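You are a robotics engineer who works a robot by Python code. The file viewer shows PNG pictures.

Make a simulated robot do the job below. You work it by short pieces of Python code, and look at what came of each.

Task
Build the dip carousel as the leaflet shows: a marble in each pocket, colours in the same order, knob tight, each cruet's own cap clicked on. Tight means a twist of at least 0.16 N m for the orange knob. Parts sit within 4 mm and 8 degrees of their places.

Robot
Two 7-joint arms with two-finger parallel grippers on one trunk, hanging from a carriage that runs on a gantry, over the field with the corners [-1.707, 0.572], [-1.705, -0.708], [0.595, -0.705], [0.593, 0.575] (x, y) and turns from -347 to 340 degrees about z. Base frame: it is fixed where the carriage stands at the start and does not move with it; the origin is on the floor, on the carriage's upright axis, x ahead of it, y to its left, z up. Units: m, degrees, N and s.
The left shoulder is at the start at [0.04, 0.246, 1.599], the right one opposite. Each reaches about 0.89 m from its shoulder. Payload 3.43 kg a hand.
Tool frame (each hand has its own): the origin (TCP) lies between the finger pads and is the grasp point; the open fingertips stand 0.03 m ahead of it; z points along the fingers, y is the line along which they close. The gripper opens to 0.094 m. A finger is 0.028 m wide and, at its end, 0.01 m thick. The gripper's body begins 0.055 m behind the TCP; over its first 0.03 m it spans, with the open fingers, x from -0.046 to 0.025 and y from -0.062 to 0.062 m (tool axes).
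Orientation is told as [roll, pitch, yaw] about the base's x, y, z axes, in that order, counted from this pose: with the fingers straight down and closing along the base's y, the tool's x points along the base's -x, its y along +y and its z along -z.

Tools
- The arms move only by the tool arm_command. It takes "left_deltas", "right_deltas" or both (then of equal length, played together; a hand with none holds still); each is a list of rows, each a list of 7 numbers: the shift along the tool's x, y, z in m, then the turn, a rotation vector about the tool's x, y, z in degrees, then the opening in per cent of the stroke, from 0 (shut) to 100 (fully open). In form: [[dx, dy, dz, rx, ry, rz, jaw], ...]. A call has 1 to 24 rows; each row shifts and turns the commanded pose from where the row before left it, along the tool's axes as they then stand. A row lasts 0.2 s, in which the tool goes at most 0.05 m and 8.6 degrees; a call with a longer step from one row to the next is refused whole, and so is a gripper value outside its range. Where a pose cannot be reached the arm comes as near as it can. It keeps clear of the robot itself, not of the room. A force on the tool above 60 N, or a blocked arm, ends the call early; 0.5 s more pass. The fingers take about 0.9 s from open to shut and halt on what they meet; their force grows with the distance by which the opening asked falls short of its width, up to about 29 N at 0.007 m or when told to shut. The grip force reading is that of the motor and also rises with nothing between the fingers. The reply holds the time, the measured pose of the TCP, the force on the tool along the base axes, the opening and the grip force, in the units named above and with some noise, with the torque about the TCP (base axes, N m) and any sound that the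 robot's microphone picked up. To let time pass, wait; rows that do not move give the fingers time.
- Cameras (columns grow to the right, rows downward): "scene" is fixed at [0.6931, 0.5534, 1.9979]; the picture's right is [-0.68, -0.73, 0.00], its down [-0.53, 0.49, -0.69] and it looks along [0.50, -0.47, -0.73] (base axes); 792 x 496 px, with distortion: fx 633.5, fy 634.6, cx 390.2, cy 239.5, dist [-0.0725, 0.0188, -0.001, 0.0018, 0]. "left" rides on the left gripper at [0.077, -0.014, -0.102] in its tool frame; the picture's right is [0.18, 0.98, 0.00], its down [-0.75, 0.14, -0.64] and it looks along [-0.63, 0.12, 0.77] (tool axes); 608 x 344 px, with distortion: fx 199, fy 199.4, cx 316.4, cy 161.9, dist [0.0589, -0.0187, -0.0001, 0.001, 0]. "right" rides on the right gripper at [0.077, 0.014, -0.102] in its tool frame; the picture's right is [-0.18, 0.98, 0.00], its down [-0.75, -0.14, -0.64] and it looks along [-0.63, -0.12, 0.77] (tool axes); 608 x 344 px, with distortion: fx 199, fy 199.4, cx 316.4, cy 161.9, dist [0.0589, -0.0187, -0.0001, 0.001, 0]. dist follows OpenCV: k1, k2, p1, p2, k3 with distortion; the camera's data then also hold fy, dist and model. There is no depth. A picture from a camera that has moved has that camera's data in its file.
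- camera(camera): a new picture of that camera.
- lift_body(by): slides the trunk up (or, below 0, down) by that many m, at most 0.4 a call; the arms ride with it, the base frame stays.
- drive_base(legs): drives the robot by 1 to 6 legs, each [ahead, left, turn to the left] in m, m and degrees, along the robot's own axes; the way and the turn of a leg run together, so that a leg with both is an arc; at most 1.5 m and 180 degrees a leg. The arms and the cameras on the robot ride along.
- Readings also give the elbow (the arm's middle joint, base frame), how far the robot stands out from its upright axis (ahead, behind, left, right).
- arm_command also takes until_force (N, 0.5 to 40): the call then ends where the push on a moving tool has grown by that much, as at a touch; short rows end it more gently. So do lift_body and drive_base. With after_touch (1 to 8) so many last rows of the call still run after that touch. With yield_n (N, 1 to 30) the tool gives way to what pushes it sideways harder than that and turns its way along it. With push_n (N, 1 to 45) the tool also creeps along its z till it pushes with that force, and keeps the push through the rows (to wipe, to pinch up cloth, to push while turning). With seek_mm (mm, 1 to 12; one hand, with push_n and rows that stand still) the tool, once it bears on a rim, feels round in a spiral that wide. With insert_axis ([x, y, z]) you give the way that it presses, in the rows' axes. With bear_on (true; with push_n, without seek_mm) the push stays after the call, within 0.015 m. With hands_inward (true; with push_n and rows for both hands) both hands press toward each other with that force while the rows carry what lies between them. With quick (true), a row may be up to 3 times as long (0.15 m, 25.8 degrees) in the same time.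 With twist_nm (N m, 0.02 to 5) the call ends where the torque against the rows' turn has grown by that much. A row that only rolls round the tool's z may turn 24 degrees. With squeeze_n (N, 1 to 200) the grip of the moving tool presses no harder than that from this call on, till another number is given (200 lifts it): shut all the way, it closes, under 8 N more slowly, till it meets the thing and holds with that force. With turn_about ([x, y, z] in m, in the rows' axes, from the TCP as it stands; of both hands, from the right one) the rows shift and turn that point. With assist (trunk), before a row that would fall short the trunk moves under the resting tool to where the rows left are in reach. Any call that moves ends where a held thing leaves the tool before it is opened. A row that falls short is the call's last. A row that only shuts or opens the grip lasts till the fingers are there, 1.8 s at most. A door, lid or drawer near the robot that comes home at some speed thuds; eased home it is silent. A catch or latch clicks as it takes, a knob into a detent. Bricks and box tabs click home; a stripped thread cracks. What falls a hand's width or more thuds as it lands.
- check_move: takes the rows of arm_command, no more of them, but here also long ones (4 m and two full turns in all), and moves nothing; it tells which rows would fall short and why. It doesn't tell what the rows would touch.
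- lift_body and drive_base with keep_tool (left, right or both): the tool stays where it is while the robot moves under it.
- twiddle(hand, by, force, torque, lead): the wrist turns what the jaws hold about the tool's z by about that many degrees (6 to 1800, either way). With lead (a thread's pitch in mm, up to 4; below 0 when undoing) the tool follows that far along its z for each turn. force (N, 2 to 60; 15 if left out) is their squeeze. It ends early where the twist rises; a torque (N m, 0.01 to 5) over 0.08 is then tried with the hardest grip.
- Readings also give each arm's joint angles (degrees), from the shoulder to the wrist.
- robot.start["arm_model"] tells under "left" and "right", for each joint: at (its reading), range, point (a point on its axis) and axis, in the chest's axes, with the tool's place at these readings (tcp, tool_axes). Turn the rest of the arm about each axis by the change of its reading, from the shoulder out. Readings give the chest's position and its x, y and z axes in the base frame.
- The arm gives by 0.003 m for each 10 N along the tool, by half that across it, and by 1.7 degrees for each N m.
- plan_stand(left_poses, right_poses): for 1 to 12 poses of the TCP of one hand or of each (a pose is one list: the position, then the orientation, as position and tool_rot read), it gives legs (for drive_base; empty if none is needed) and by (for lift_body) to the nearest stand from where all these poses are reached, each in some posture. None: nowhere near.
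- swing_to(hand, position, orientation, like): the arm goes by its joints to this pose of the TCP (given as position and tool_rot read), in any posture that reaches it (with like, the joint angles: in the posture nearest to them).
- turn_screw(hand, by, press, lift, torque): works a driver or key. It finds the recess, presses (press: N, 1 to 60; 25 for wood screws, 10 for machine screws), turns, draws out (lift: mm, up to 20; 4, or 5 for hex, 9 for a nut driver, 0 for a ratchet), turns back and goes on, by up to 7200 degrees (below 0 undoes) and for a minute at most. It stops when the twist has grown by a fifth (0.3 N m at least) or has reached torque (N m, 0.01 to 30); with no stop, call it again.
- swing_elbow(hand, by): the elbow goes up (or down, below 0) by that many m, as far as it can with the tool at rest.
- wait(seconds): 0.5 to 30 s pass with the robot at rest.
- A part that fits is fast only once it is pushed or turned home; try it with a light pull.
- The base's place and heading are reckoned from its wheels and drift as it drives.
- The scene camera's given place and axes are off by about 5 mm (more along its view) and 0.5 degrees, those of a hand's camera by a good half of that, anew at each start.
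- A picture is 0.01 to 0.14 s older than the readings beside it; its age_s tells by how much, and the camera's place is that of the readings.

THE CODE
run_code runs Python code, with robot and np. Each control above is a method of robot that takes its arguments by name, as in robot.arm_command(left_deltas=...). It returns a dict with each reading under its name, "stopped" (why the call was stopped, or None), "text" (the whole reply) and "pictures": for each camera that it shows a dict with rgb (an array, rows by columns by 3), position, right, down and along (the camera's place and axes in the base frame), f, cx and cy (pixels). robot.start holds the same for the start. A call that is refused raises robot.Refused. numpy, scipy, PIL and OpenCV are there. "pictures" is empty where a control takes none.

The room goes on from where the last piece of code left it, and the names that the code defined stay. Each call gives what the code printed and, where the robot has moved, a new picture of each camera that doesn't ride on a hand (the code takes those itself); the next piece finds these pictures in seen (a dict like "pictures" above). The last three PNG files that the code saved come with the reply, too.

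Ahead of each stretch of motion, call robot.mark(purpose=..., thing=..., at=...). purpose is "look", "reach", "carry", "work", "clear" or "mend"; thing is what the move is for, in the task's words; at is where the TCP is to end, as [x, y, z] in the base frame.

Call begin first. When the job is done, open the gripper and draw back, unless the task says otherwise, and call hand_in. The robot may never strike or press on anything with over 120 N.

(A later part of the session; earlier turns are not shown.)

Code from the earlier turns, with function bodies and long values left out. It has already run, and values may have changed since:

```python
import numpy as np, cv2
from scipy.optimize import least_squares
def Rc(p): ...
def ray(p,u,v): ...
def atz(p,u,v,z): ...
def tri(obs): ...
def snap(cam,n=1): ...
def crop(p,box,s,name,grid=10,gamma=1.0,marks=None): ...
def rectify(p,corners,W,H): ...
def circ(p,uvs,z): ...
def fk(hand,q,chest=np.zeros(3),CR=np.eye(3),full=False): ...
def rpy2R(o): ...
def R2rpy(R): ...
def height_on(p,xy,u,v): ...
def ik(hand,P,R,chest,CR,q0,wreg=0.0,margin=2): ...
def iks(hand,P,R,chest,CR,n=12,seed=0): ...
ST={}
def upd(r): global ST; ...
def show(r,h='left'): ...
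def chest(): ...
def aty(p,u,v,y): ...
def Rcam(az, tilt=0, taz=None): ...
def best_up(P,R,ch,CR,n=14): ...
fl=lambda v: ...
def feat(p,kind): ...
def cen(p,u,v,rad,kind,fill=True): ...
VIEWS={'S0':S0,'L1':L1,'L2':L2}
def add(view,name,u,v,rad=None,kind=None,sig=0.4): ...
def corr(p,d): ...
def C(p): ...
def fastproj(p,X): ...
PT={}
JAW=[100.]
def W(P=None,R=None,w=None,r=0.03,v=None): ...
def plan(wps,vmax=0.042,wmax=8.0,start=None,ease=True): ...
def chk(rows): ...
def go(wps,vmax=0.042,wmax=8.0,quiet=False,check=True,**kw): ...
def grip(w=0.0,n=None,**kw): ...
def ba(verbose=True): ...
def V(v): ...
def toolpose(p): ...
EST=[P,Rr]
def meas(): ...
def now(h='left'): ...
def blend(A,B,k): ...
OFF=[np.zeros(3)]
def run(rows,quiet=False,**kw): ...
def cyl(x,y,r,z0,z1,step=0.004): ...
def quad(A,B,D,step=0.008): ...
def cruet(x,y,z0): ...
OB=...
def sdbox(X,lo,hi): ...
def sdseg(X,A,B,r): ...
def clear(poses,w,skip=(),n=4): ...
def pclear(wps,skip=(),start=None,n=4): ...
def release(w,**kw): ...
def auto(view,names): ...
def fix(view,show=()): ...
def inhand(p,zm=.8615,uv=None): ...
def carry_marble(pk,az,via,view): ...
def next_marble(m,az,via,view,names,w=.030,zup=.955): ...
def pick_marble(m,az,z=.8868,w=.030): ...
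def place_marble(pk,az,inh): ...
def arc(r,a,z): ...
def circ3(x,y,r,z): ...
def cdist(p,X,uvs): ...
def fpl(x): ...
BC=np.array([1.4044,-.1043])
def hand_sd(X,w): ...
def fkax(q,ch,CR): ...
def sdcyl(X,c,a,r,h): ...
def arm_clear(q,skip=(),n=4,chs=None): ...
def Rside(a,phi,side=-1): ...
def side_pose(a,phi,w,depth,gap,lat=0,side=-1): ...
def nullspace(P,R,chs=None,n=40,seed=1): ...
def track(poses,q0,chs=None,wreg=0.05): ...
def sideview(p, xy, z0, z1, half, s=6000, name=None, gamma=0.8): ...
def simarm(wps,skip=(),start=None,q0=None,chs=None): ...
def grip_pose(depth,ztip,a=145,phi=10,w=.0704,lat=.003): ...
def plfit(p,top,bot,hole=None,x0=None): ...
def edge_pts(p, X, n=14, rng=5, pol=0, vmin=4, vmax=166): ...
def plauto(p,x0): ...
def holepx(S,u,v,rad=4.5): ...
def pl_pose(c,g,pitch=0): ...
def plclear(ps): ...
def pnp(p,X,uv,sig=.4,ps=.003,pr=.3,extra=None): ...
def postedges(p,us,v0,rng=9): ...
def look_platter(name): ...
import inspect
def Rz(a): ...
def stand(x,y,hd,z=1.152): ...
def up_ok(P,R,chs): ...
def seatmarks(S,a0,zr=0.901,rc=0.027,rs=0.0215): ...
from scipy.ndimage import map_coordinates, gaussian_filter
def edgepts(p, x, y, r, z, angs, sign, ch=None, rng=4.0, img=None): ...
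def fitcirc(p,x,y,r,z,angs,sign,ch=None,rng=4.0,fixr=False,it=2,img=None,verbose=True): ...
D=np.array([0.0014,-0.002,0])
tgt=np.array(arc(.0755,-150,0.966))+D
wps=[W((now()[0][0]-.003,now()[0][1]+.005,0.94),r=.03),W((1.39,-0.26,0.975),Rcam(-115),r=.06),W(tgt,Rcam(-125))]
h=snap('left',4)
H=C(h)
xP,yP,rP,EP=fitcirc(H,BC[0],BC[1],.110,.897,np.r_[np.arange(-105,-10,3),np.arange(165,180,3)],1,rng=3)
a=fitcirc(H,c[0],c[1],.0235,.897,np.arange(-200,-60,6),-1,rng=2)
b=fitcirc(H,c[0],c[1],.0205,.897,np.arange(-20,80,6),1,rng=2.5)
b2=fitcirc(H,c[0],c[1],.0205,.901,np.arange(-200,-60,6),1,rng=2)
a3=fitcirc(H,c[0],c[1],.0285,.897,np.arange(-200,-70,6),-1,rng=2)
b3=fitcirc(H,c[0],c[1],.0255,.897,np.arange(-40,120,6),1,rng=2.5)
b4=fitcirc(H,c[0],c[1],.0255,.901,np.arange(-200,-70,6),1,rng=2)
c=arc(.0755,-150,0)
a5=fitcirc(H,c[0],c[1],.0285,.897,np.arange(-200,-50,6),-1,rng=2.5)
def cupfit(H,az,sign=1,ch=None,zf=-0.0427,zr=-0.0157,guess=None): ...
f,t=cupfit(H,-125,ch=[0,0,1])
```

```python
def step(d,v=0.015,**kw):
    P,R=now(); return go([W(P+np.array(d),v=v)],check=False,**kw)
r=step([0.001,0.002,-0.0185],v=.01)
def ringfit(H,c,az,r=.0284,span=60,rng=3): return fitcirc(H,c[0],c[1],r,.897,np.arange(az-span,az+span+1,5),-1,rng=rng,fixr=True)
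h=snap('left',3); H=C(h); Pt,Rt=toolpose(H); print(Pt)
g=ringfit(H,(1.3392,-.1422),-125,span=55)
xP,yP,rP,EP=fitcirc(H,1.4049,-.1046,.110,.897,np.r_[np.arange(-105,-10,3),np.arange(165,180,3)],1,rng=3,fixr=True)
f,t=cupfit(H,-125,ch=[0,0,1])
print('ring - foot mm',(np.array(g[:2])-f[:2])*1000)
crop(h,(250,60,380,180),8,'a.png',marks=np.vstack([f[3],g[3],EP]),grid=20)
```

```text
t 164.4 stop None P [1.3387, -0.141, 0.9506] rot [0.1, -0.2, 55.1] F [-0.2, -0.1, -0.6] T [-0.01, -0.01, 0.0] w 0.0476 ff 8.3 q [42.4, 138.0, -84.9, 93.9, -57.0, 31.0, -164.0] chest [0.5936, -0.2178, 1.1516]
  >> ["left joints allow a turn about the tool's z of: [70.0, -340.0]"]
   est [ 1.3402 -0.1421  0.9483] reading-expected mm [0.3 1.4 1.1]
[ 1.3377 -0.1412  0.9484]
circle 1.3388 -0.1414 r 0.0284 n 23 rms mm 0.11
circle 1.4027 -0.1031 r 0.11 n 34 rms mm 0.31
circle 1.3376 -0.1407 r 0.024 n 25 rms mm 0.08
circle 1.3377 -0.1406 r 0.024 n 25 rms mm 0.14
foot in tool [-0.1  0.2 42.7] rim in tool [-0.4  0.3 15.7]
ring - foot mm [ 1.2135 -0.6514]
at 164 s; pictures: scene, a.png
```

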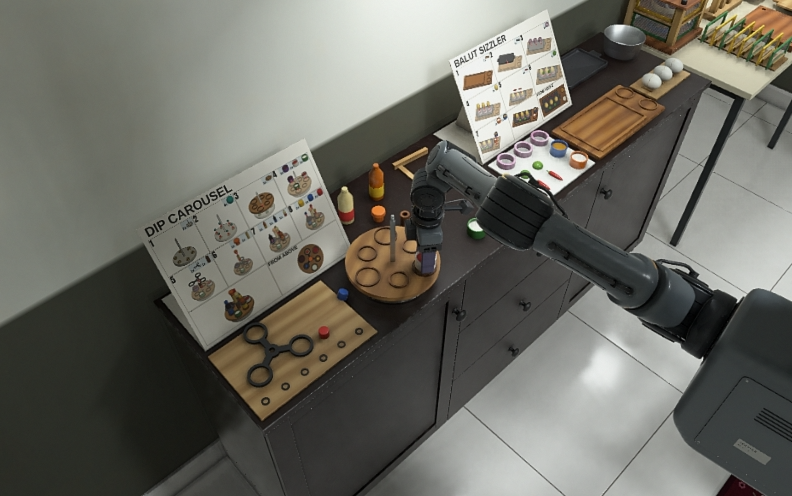

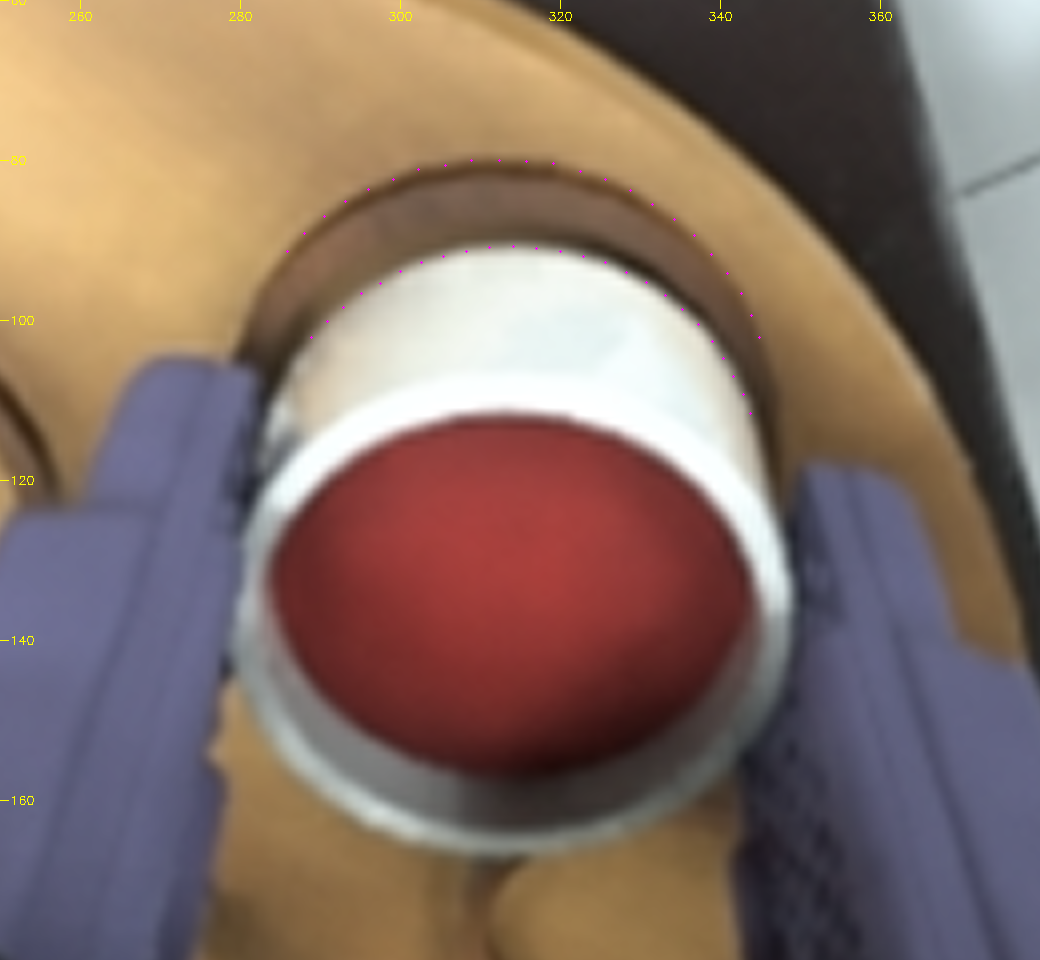

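```python
PL=dict(a0=-30.0,rb=.0757,rs=.062,big=(.0283,.0249),small=(.0235,.0199))
def wood(p,U):
    a=p['rgb'].astype(float); U=np.atleast_2d(U); c=np.stack([map_coordinates(a[...,k],[U[:,1],U[:,0]],order=1,mode='nearest') for k in range(3)],1)
    return (c[:,0]>70)&(c[:,0]>c[:,2]*1.35)&(c[:,1]>c[:,2]*1.12)&(c[:,0]>c[:,1]*1.06)&(c[:,0]<c[:,1]*1.6)
def platfix(H,a0=None,seats=range(6),rng=(4,2,1.5),plot=None,box=(130,20,480,230),sc=4):
    a0=PL['a0'] if a0 is None else a0; x=np.zeros(7); a=H['rgb'].astype(float)
    for rn in rng:
        p=corr(H,x[:6]); cam=p['position']; obs=[]
        def curves(a0):
            cs=[('rim',BC[0],BC[1],.110,.897)]
            for k in seats:
                c=arc(PL['rb'] if k%2==0 else PL['rs'],a0+60*k,0); ro,ri=PL['big' if k%2==0 else 'small']
                cs+=[('out',c[0],c[1],ro,.897),('in',c[0],c[1],ri,.897)]
            return cs
        for j,(kind,cx,cy,rr,z) in enumerate(curves(a0+x[6])):
            angs=np.arange(0,360,3 if kind=='rim' else 8.); t=np.radians(angs); n=np.c_[np.cos(t),np.sin(t),0*t]; X=np.array([cx,cy,z])+rr*n
            v=cam-X; v/=np.linalg.norm(v,axis=1)[:,None]; facing=(v*n).sum(1)
            ok={'rim':facing<-.05,'out':facing>.15,'in':facing<-.2}[kind]&((X-cam)@p['along']>.03)
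            if not ok.any(): continue
            s=1 if kind=='out' else -1
            ok&=wood(H,fastproj(p,X+s*n*(.002+rn*.001)))&wood(H,fastproj(p,X+s*n*(.004+rn*.001)))
            if kind!='rim': ok&=wood(H,fastproj(p,X-s*n*.0085))|wood(H,fastproj(p,X-s*n*.002+[0,0,.004]))
            for an in angs[ok]:
                E=edgepts(p,cx,cy,rr,z,[an],-s,rng=rn,img=a[...,0]) 
                if len(E) and E[0,2]>8: obs.append((j,E[0,0],E[0,1]))
        J=np.array([o[0] for o in obs]); U=np.array([o[1:] for o in obs]); rays=np.array([Rc(H)@ray(H,u,v) for u,v in U])
        def f(x):
            q=corr(H,x[:6]); d=rays@Rc(q); o=q['position']; X=o+d*((.897-o[2])/d[:,2])[:,None]; cs=np.array([c[1:4] for c in curves(a0+x[6])])[J]
            return np.r_[(np.hypot(X[:,0]-cs[:,0],X[:,1]-cs[:,1])-cs[:,2])/.0003,x[:3]/.002,x[3:6]/np.radians(.15),x[6]/5]
        s=least_squares(f,x,loss='soft_l1',x_scale=[1e-3]*6+[1]); x=s.x
    res=s.fun[:len(J)]*.3
    print('platfix d',(x[:3]*1000).round(1),np.degrees(x[3:6]).round(2),'a0',round(a0+x[6],2),'n',len(J),'med mm',round(np.median(np.abs(res)),2))
    if plot: crop(H,box,sc,plot,marks=U,grid=20)
    return corr(H,x[:6]),a0+x[6]
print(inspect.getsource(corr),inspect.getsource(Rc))
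H32,a32=platfix(C(VIEWS['L32']),plot='a.png'); print(toolpose(H32)[0])
Hc,a0=platfix(H,plot='b.png'); print(toolpose(Hc)[0],meas()[0], arc(PL['rb'],a0-120,0))
```

```text
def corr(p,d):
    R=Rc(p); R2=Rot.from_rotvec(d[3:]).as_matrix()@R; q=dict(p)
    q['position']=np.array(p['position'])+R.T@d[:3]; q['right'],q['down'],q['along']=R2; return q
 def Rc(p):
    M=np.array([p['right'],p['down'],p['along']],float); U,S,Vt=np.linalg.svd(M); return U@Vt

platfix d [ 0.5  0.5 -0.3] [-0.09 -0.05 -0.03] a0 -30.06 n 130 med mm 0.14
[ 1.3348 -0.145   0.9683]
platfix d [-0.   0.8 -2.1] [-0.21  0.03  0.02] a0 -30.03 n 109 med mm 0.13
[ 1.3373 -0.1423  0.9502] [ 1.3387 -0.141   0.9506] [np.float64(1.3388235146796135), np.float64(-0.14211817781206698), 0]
at 164 s; pictures: a.png, b.png
```

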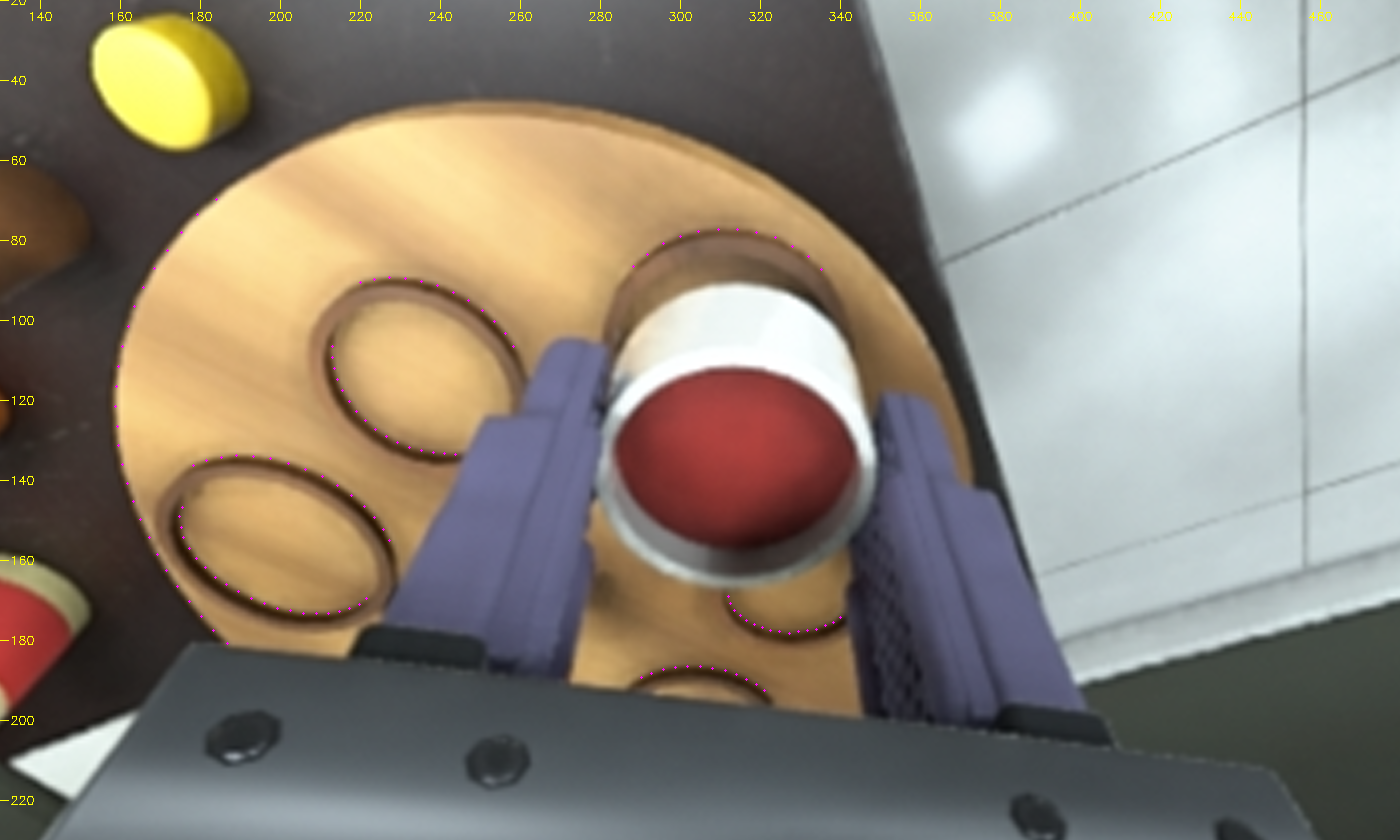

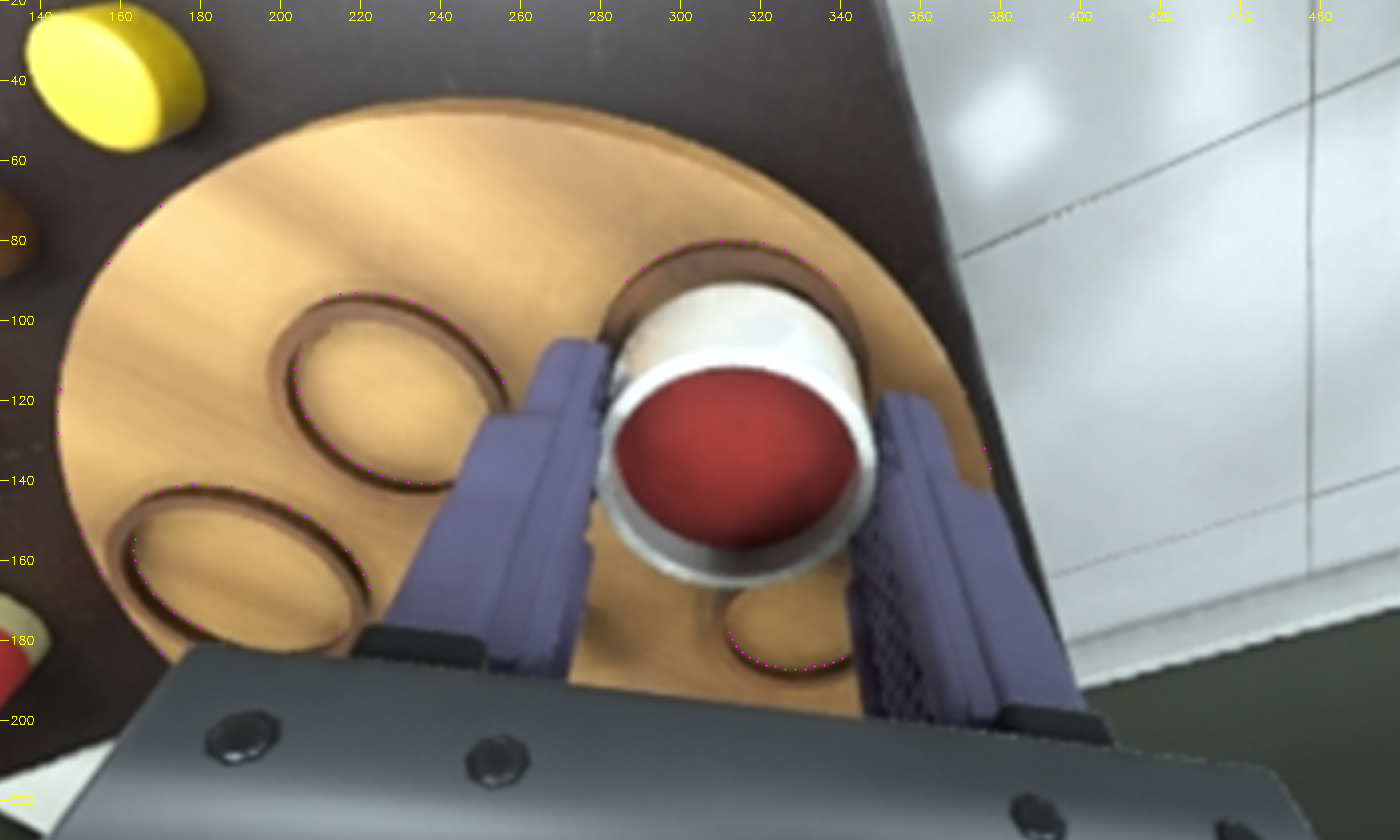

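```python
OFF[0]=np.array([-0.0003,-0.0005,-0.0007]); Pt,Rt=toolpose(Hc); EST[0]=Pt.copy()
P,R=now()
r=go([W(P+[.0016,-.0002,-.004],v=.004,r=0.001),W(P+[.0016,-.0002,-.012],v=.003)],check=False,until_force=5)
def look(n=3,plot=None,**kw):
    global h,H,Hc
    h=snap('left',n); H=C(h); Hc,a0=platfix(H,plot=plot,**kw); Pt,Rt=toolpose(Hc); print('tool',Pt,R2rpy(Rt).round(1),'minus reading',((Pt-meas()[0])*1000).round(1)); PL['a0']=a0; return Pt,Rt
Pt,Rt=look()
f,t=cupfit(Hc,-125,ch=[0,0,1])
crop(h,(250,60,380,180),8,'a.png',marks=np.vstack([f[3],t[3]]),grid=20)
```

```text
t 165.6 stop None P [1.34, -0.1405, 0.9391] rot [0.0, -0.2, 55.1] F [-0.2, -0.2, 3.9] T [-0.06, -0.03, -0.01] w 0.0476 ff 7.6 q [43.1, 137.0, -86.4, 93.5, -55.8, 30.2, -163.8] chest [0.594, -0.2179, 1.1517]
  >> ["left joints allow a turn about the tool's z of: [70.0, -340.0]"]
   est [ 1.3392 -0.142   0.9383] reading-expected mm [0.8 1.5 0.2]
platfix d [ 0.1  1.2 -0.8] [-0.14 -0.08 -0.06] a0 -29.82 n 105 med mm 0.13
tool [ 1.3396 -0.141   0.9395] [ 0.1 -0.  55.3] minus reading [-0.4 -0.5  0.4]
circle 1.3395 -0.1405 r 0.024 n 25 rms mm 0.13
circle 1.3396 -0.1406 r 0.024 n 25 rms mm 0.11
foot in tool [-0.3  0.3 42.7] rim in tool [-0.3  0.3 15.7]
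at 166 s; pictures: scene, a.png
```

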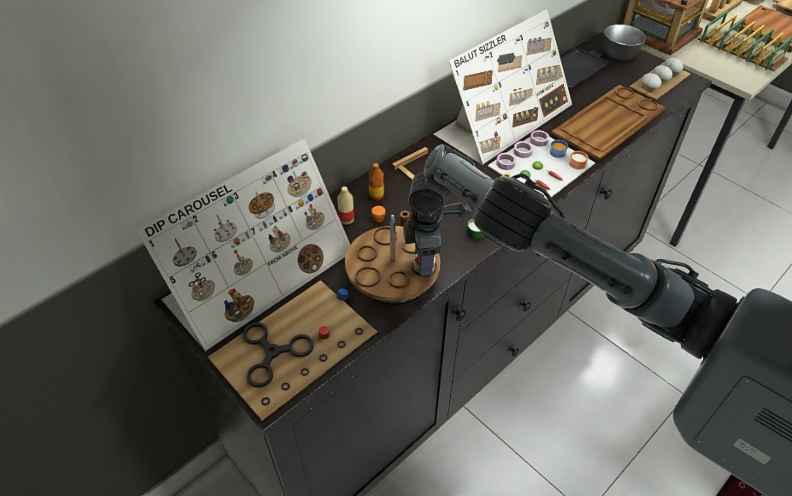

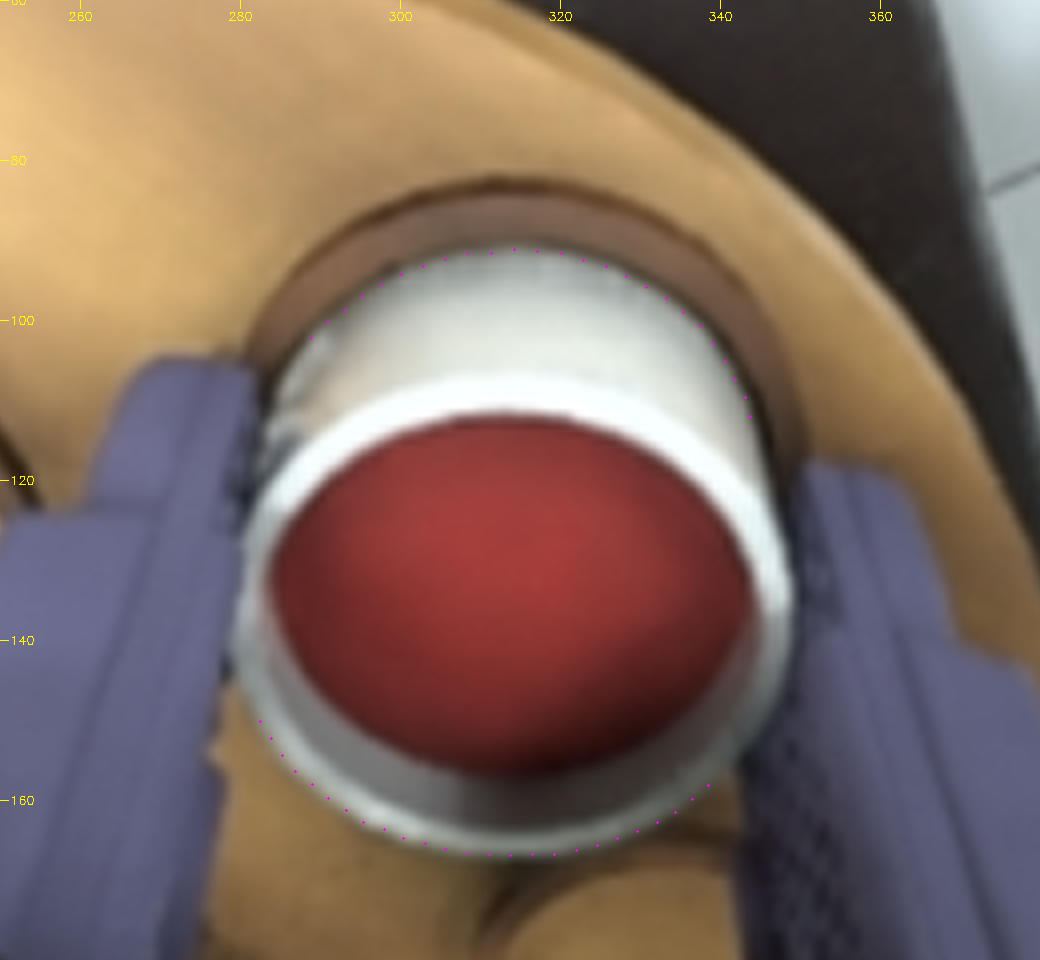

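```python
def seat(k): return np.array(arc(PL['rb'] if k%2==0 else PL['rs'],PL['a0']+60*k,.897))  # 0 purple,1 blue,2 green,3 yellow,4 white,5 red
OB['white']=cyl(*seat(4)[:2],.024,.897,.925)
P,R=now()
wps=[W(P+[0,0,.045],w=.066,r=.02),W((1.385,-0.27,0.995),Rcam(-90),r=.06),W((1.452,-0.46,0.975),Rcam(-30),r=.03),W((1.461,-0.485,0.94),Rcam(-22),.068)]
JAW0=JAW[0]; JAW[0]=.064/.00094
print(pclear(wps,skip=())); simarm(wps); rows,_=plan(wps); print(len(rows),chk(rows)); JAW[0]=JAW0
```

```text
[(0.0082, 'white', 'tip', 0), (0.0124, 'platter', 'tip', 0), (0.0145, 'brass', 'tip', 32), (0.0166, 'post', 'body', 0)]
arm (0.0887, 'post', 'j6', 0) max err 0.0 end q [-65. 122.  -4.  28. -52.  67. -44.]
15 every row is in reach
at 166 s; pictures: scene
```

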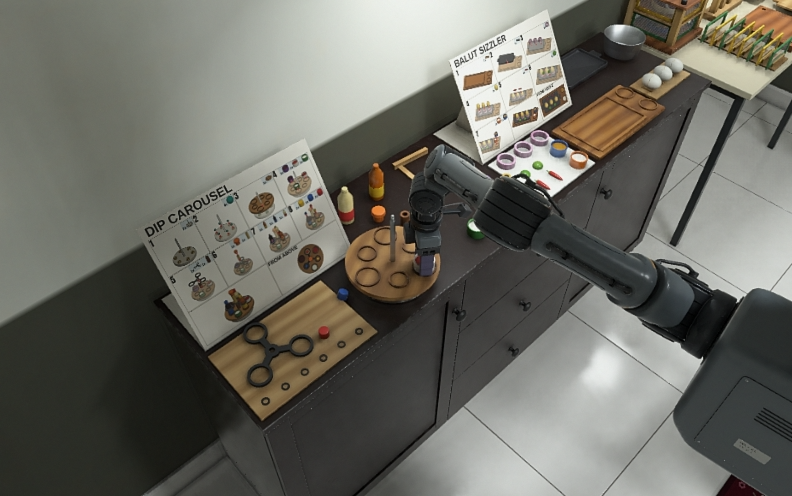

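```python
robot.mark(purpose='clear',thing='white cup',at=fl(now()[0]+[0,0,.045]))
r=release(.064,quiet=True)
P,R=now()
wps=[W(P+[0,0,.045],w=.066,r=.02),W((1.385,-0.27,0.995),Rcam(-85),r=.06),W((1.458,-0.46,0.975),Rcam(-20),r=.03),W((1.462,-0.485,0.94),Rcam(-12),.068)]
print(pclear(wps+[W((1.462,-0.485,0.8885))],skip=('purple','white','platter','post')))
rows,_=plan(wps+[W((1.462,-0.485,0.8885))]); print(chk(rows))
robot.mark(purpose='reach',thing='purple cup',at=[1.462,-0.485,0.889])
r=go(wps)
h=snap('left',3); VIEWS['L33']=h; H=C(h); print(toolpose(H)[0])
crop(h,(130,0,500,240),4,'a.png',marks=fastproj(H,np.vstack([circ3(1.4616,-.486,.024,.8745)[::20],circ3(1.4616,-.486,.024,.847)[::20],circ3(1.3994,-.4998,.0115,.916)[::40]])),grid=20)
```

```text
[(0.0235, 'brass', 'body', 40), (0.0439, 'base', 'tip', 0), (0.0581, 'cr_blue', 'tip', 27), (0.0642, 'leaf2foot', 'tip', 40)]
every row is in reach
t 170.4 stop None P [1.4649, -0.4866, 0.94] rot [0.0, 0.1, 168.1] F [-0.3, 0.3, -0.9] T [-0.01, -0.02, 0.01] w 0.0677 ff 0.0 q [-62.1, 121.9, -8.7, 30.6, -44.6, 68.4, -27.8] chest [0.5941, -0.2182, 1.1506]
  >> ["left joints allow a turn about the tool's z of: [220.0, -200.0]"]
   est [ 1.4628 -0.4856  0.9398] reading-expected mm [ 2.6 -2.1 -0.7]
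[ 1.4637 -0.4866  0.9393]
at 170 s; pictures: scene, a.png
```

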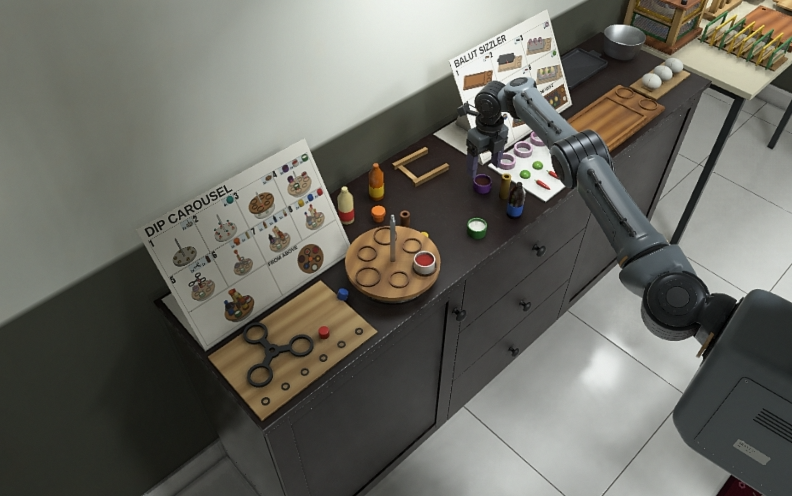

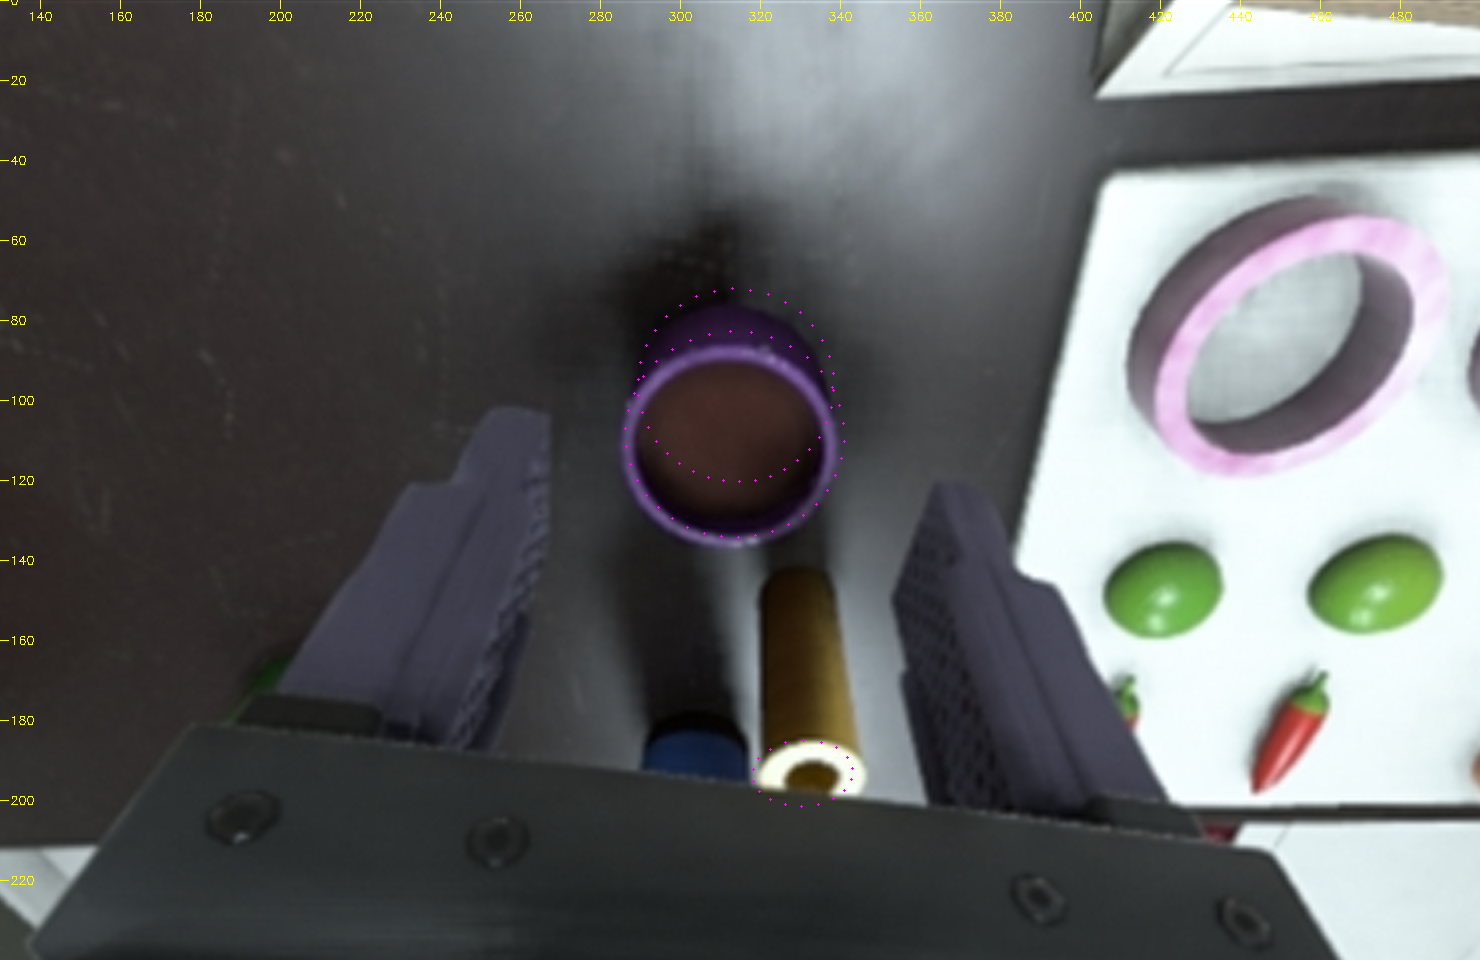

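```python
c0=atz(H,312.3,111,.8742)
xp,yp,rp,E=fitcirc(H,c0[0],c0[1],.0243,.8742,np.arange(0,360,8),1,ch=[.5,-1,1],rng=3)
xb,yb,rb,E2=fitcirc(H,1.3994,-.5025,.0115,.916,np.arange(-90,90,10),1,ch=[0,0,1],rng=3)
Pt,Rt=toolpose(H); print(Pt,now()[0])
# aim in the commanded frame: split the present landing error
tg=np.array([xp,yp,.8887])+0.5*(now()[0]-Pt)*[1,1,0]
r=go([W(tg,Rcam(-12),.066,v=0.028)])
h=snap('left',2); H=C(h); Pt,Rt=toolpose(H); print(Pt)
x,y,rr,E=fitcirc(H,Pt[0],Pt[1],.0243,.8742,np.arange(0,360,8),1,ch=[.5,-1,1],rng=6)
print('cup in tool',(Rt.T@(np.array([x,y,.8742])-Pt)*1000).round(1))
crop(h,(200,40,440,220),4,'a.png',marks=E,grid=20)
```

```text
circle 1.4588 -0.4846 r 0.024 n 45 rms mm 0.12
circle 1.3982 -0.5021 r 0.012 n 18 rms mm 0.13
[ 1.4637 -0.4866  0.9393] [ 1.4628 -0.4856  0.9398]
t 171.6 stop None P [1.4583, -0.4827, 0.8887] rot [-0.1, 0.0, 168.1] F [0.0, 0.6, 0.0] T [-0.02, -0.04, 0.01] w 0.0678 ff 0.0 q [-60.7, 119.9, -11.5, 39.7, -30.6, 61.5, -15.3] chest [0.592, -0.2164, 1.1514]
  >> ["left joints allow a turn about the tool's z of: [210.0, -200.0]"]
   est [ 1.4582 -0.4838  0.8885] reading-expected mm [-0.3  0.9 -0.7]
[ 1.46   -0.4824  0.8869]
circle 1.4603 -0.4837 r 0.0238 n 45 rms mm 0.23
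cup in tool [ 0.7  1.3 12.7]
at 172 s; pictures: scene, a.png
```

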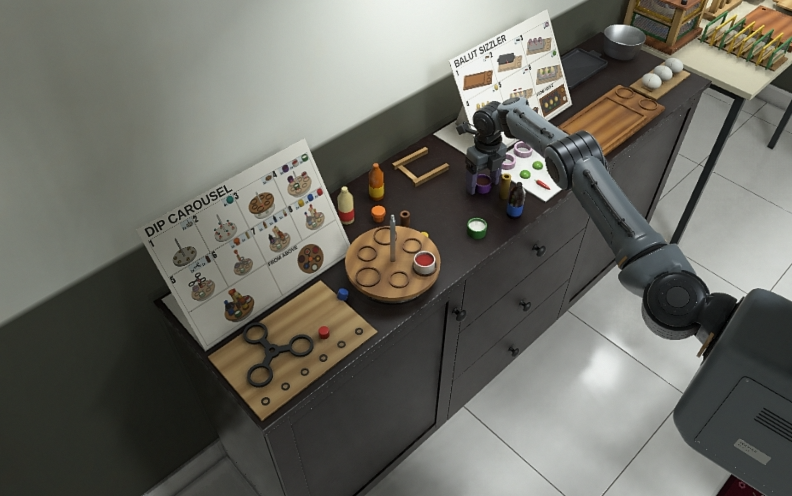

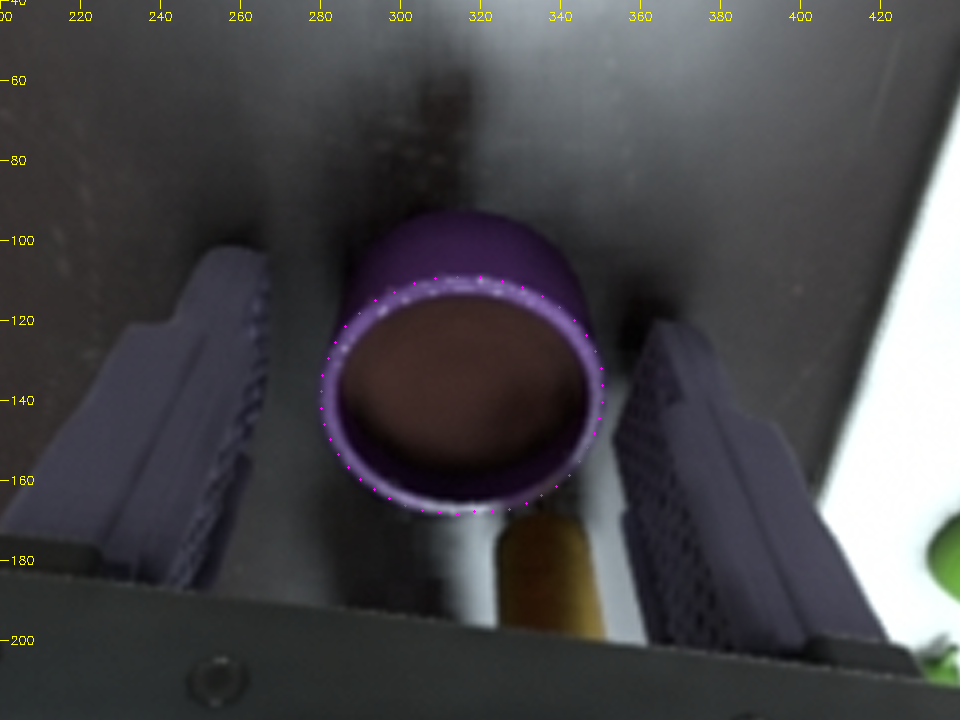

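```python
PT['brass']=np.array([1.3990,-0.5012,0.916])
r=grip(0,10,quiet=True); print(ST['left_gripper_width'],ST['left_finger_force'],meas()[0])
assert 0.043<ST['left_gripper_width']<0.051
P,R=now(); s0=seat(0)
wps=[W(P+[0,.004,.05],r=.03),W((1.468,-0.30,0.978),Rcam(-18),r=.06),W((s0[0],s0[1],.978),Rcam(-25),r=.018),W((s0[0],s0[1],.9505),v=.016)]
print(pclear(wps,skip=('purple',))); simarm(wps,skip=('purple',))
robot.mark(purpose='carry',thing='purple cup',at=[s0[0],s0[1],.938])
r=go(wps,vmax=.036)
Pt,Rt=look(plot='a.png')
t=fitcirc(Hc,Pt[0],Pt[1],.024,Pt[2]-.014,np.arange(0,360,8),1,ch=[.5,-1,1],rng=4)
print('rim in tool',(Rt.T@(np.r_[t[:2],Pt[2]-.014]-Pt)*1000).round(1),'seat',seat(0))
```

```text
0.0471 7.9 [ 1.4584 -0.4827  0.8887]
[(0.0175, 'platter', 'tip', 34), (0.0238, 'post', 'body', 33), (0.0275, 'brass', 'finger', 0), (0.049, 'brown', 'tip', 25)]
arm (0.0726, 'post', 'j6', 17) max err 0.0 end q [ 15. 118. -86.  56. -36.  57. -60.]
t 176.8 stop None P [1.4708, -0.1418, 0.9495] rot [0.2, 0.1, 154.9] F [1.0, 0.2, 0.6] T [0.0, -0.01, 0.01] w 0.0471 ff 8.2 q [16.3, 117.7, -85.6, 55.6, -38.7, 56.7, -62.9] chest [0.5921, -0.2165, 1.1514]
  >> ["left joints allow a turn about the tool's z of: [210.0, -270.0]"]
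   est [ 1.4702 -0.1421  0.95  ] reading-expected mm [ 0.4 -0.4 -1.7]
platfix d [-0.   1.5 -1.9] [-0.03  0.01  0.01] a0 -29.67 n 36 med mm 0.15
tool [ 1.4713 -0.1412  0.9493] [  0.1   0.1 154.9] minus reading [ 0.5  0.6 -0.2]
circle 1.4707 -0.1415 r 0.0243 n 41 rms mm 0.52
rim in tool [-0.4  0.5 14. ] seat [ 1.4702 -0.1418  0.897 ]
at 177 s; pictures: scene, a.png
```

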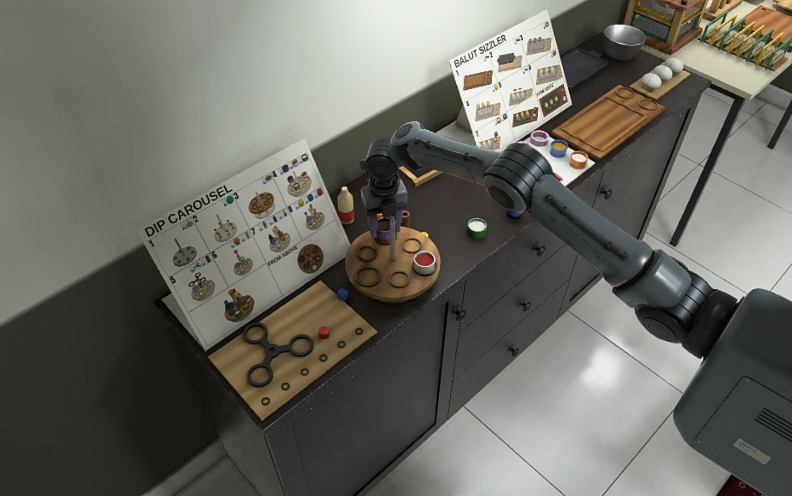

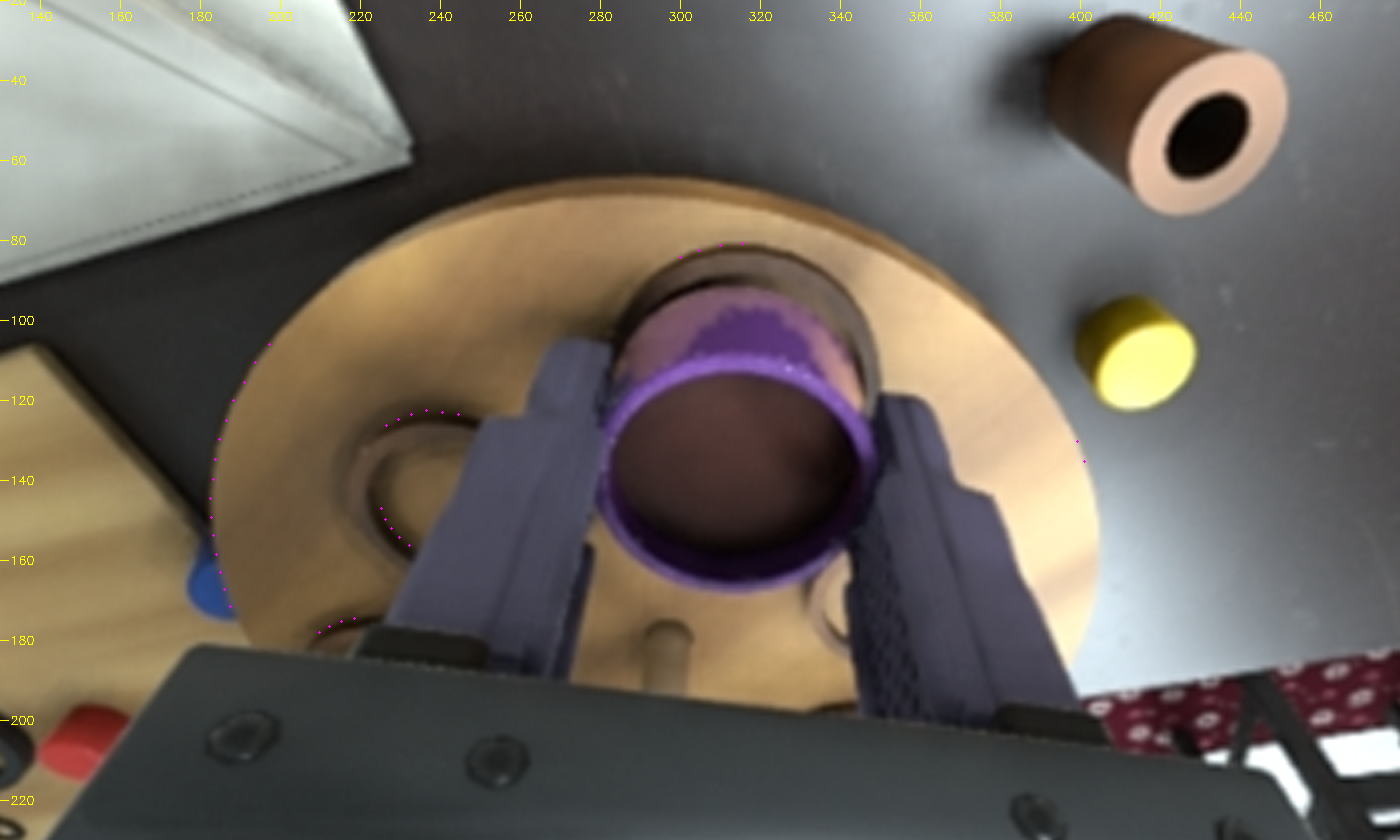

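```python
def wood(p,U):
    a=p['rgb'].astype(float); U=np.atleast_2d(U); c=np.stack([map_coordinates(a[...,k],[U[:,1],U[:,0]],order=1,mode='nearest') for k in range(3)],1)
    return (c[:,0]>60)&(c[:,0]>c[:,2]*1.17)&(c[:,1]>c[:,2]*1.08)&(c[:,0]>c[:,1]*1.03)&(c[:,0]<c[:,1]*1.6)
Hc,a0=platfix(H,a0=-30,plot='a.png'); Pt,Rt=toolpose(Hc); PL['a0']=a0; print(Pt,seat(0))
g=ringfit(Hc,seat(0),-25,span=60,rng=2)
t=fitcirc(Hc,Pt[0],Pt[1],.024,Pt[2]-.014,np.r_[np.arange(-90,40,8),np.arange(95,215,8)],1,ch=[0,-1,1],rng=3)
f=fitcirc(Hc,Pt[0],Pt[1],.024,Pt[2]-.041,np.arange(-80,30,6),1,ch=[0,-1,1],rng=3,fixr=True)
crop(h,(250,60,380,180),8,'b.png',marks=np.vstack([f[3],t[3],g[3]]),grid=20)
```

```text
platfix d [-0.2  1.6 -1.8] [-0.09 -0.01 -0.01] a0 -29.71 n 52 med mm 0.16
[ 1.4712 -0.1411  0.9492] [ 1.4702 -0.1418  0.897 ]
circle 1.4701 -0.1421 r 0.0284 n 25 rms mm 0.12
circle 1.471 -0.1414 r 0.0242 n 32 rms mm 0.15
circle 1.4706 -0.1417 r 0.024 n 19 rms mm 0.26
at 177 s; pictures: a.png, b.png
```

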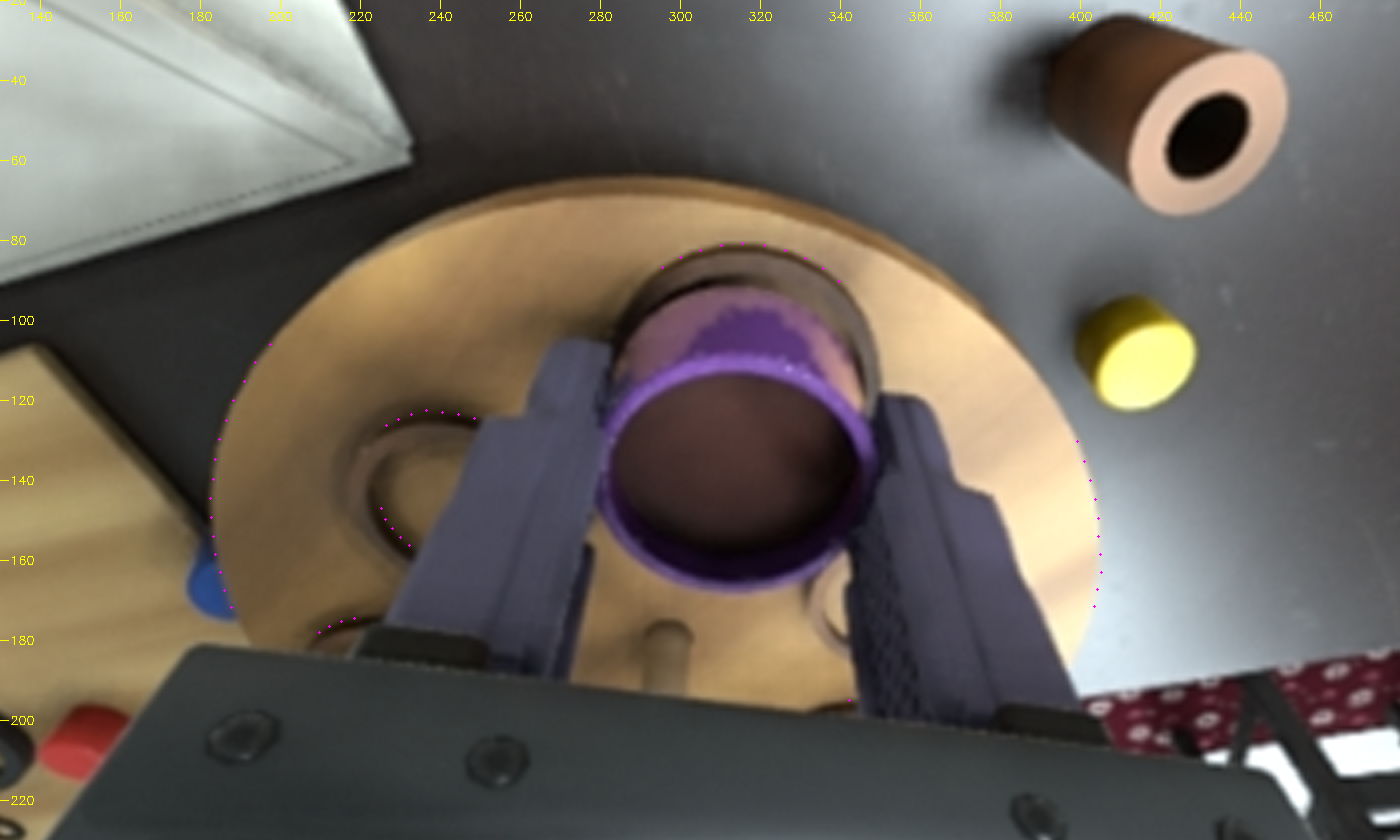

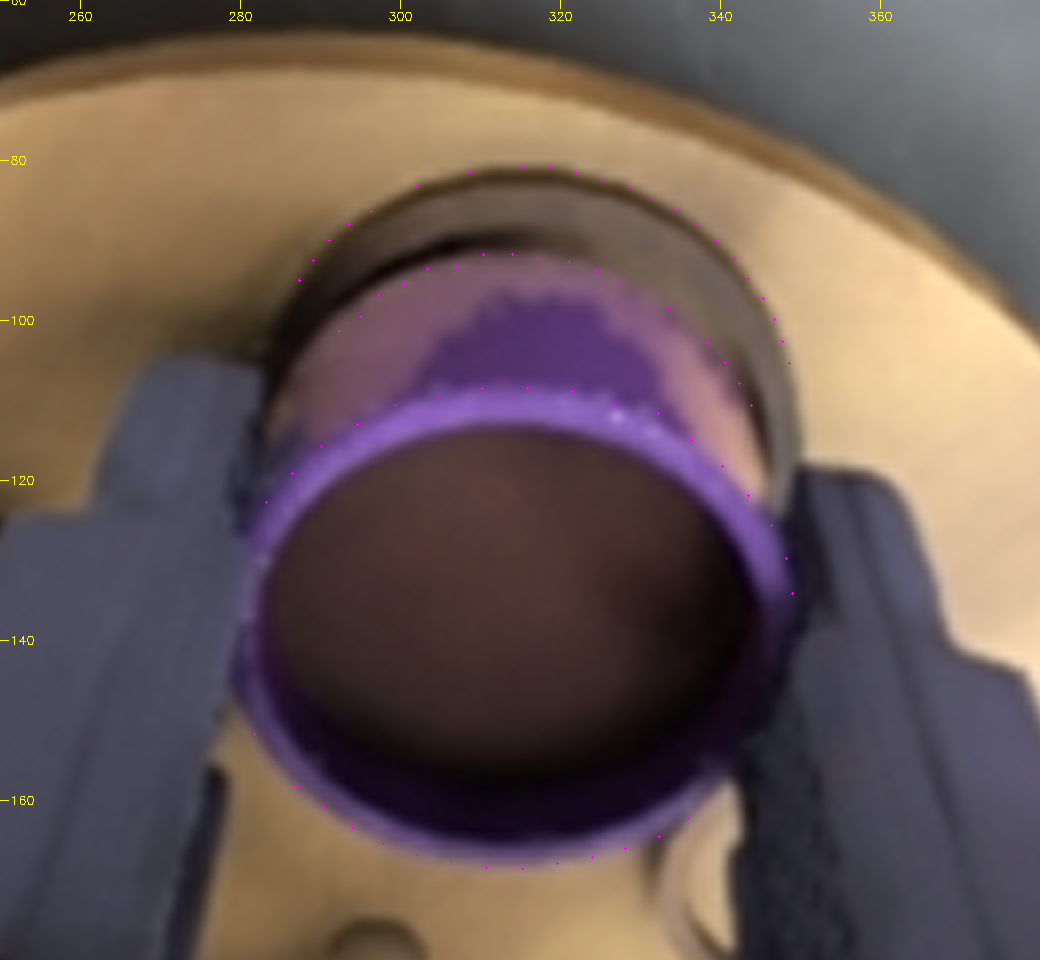

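```python
P,R=now()
r=go([W(P+[-.0007,-.0005,-.005],v=.004,r=0.001),W(P+[-.0007,-.0005,-.0128],v=.003)],check=False,until_force=5)
Pt,Rt=look()
t=fitcirc(Hc,Pt[0],Pt[1],.024,Pt[2]-.014,np.r_[np.arange(-90,40,8),np.arange(95,215,8)],1,ch=[0,-1,1],rng=3); print('rim z',Pt[2]-.014,seat(0))
crop(h,(250,60,380,180),6,'b.png',marks=t[3],grid=20)
```

```text
t 178.1 stop None P [1.4687, -0.1406, 0.9375] rot [0.1, 0.1, 154.8] F [-0.2, 0.8, -1.2] T [0.03, 0.02, 0.0] w 0.0471 ff 8.1 q [17.7, 117.1, -86.5, 56.2, -38.3, 55.3, -62.6] chest [0.592, -0.2165, 1.1514]
  >> ["left joints allow a turn about the tool's z of: [210.0, -270.0]"]
   est [ 1.4692 -0.1421  0.9371] reading-expected mm [-1.1  1.5 -0.4]
platfix d [ 0.   1.  -2.3] [-0.07 -0.03 -0.03] a0 -29.77 n 54 med mm 0.09
tool [ 1.4697 -0.1406  0.938 ] [  0.2   0.  154.9] minus reading [ 1.  -0.   0.5]
circle 1.4695 -0.1408 r 0.0243 n 32 rms mm 0.12
rim z 0.9240485886883596 [ 1.4701 -0.1419  0.897 ]
at 178 s; pictures: scene, b.png
```

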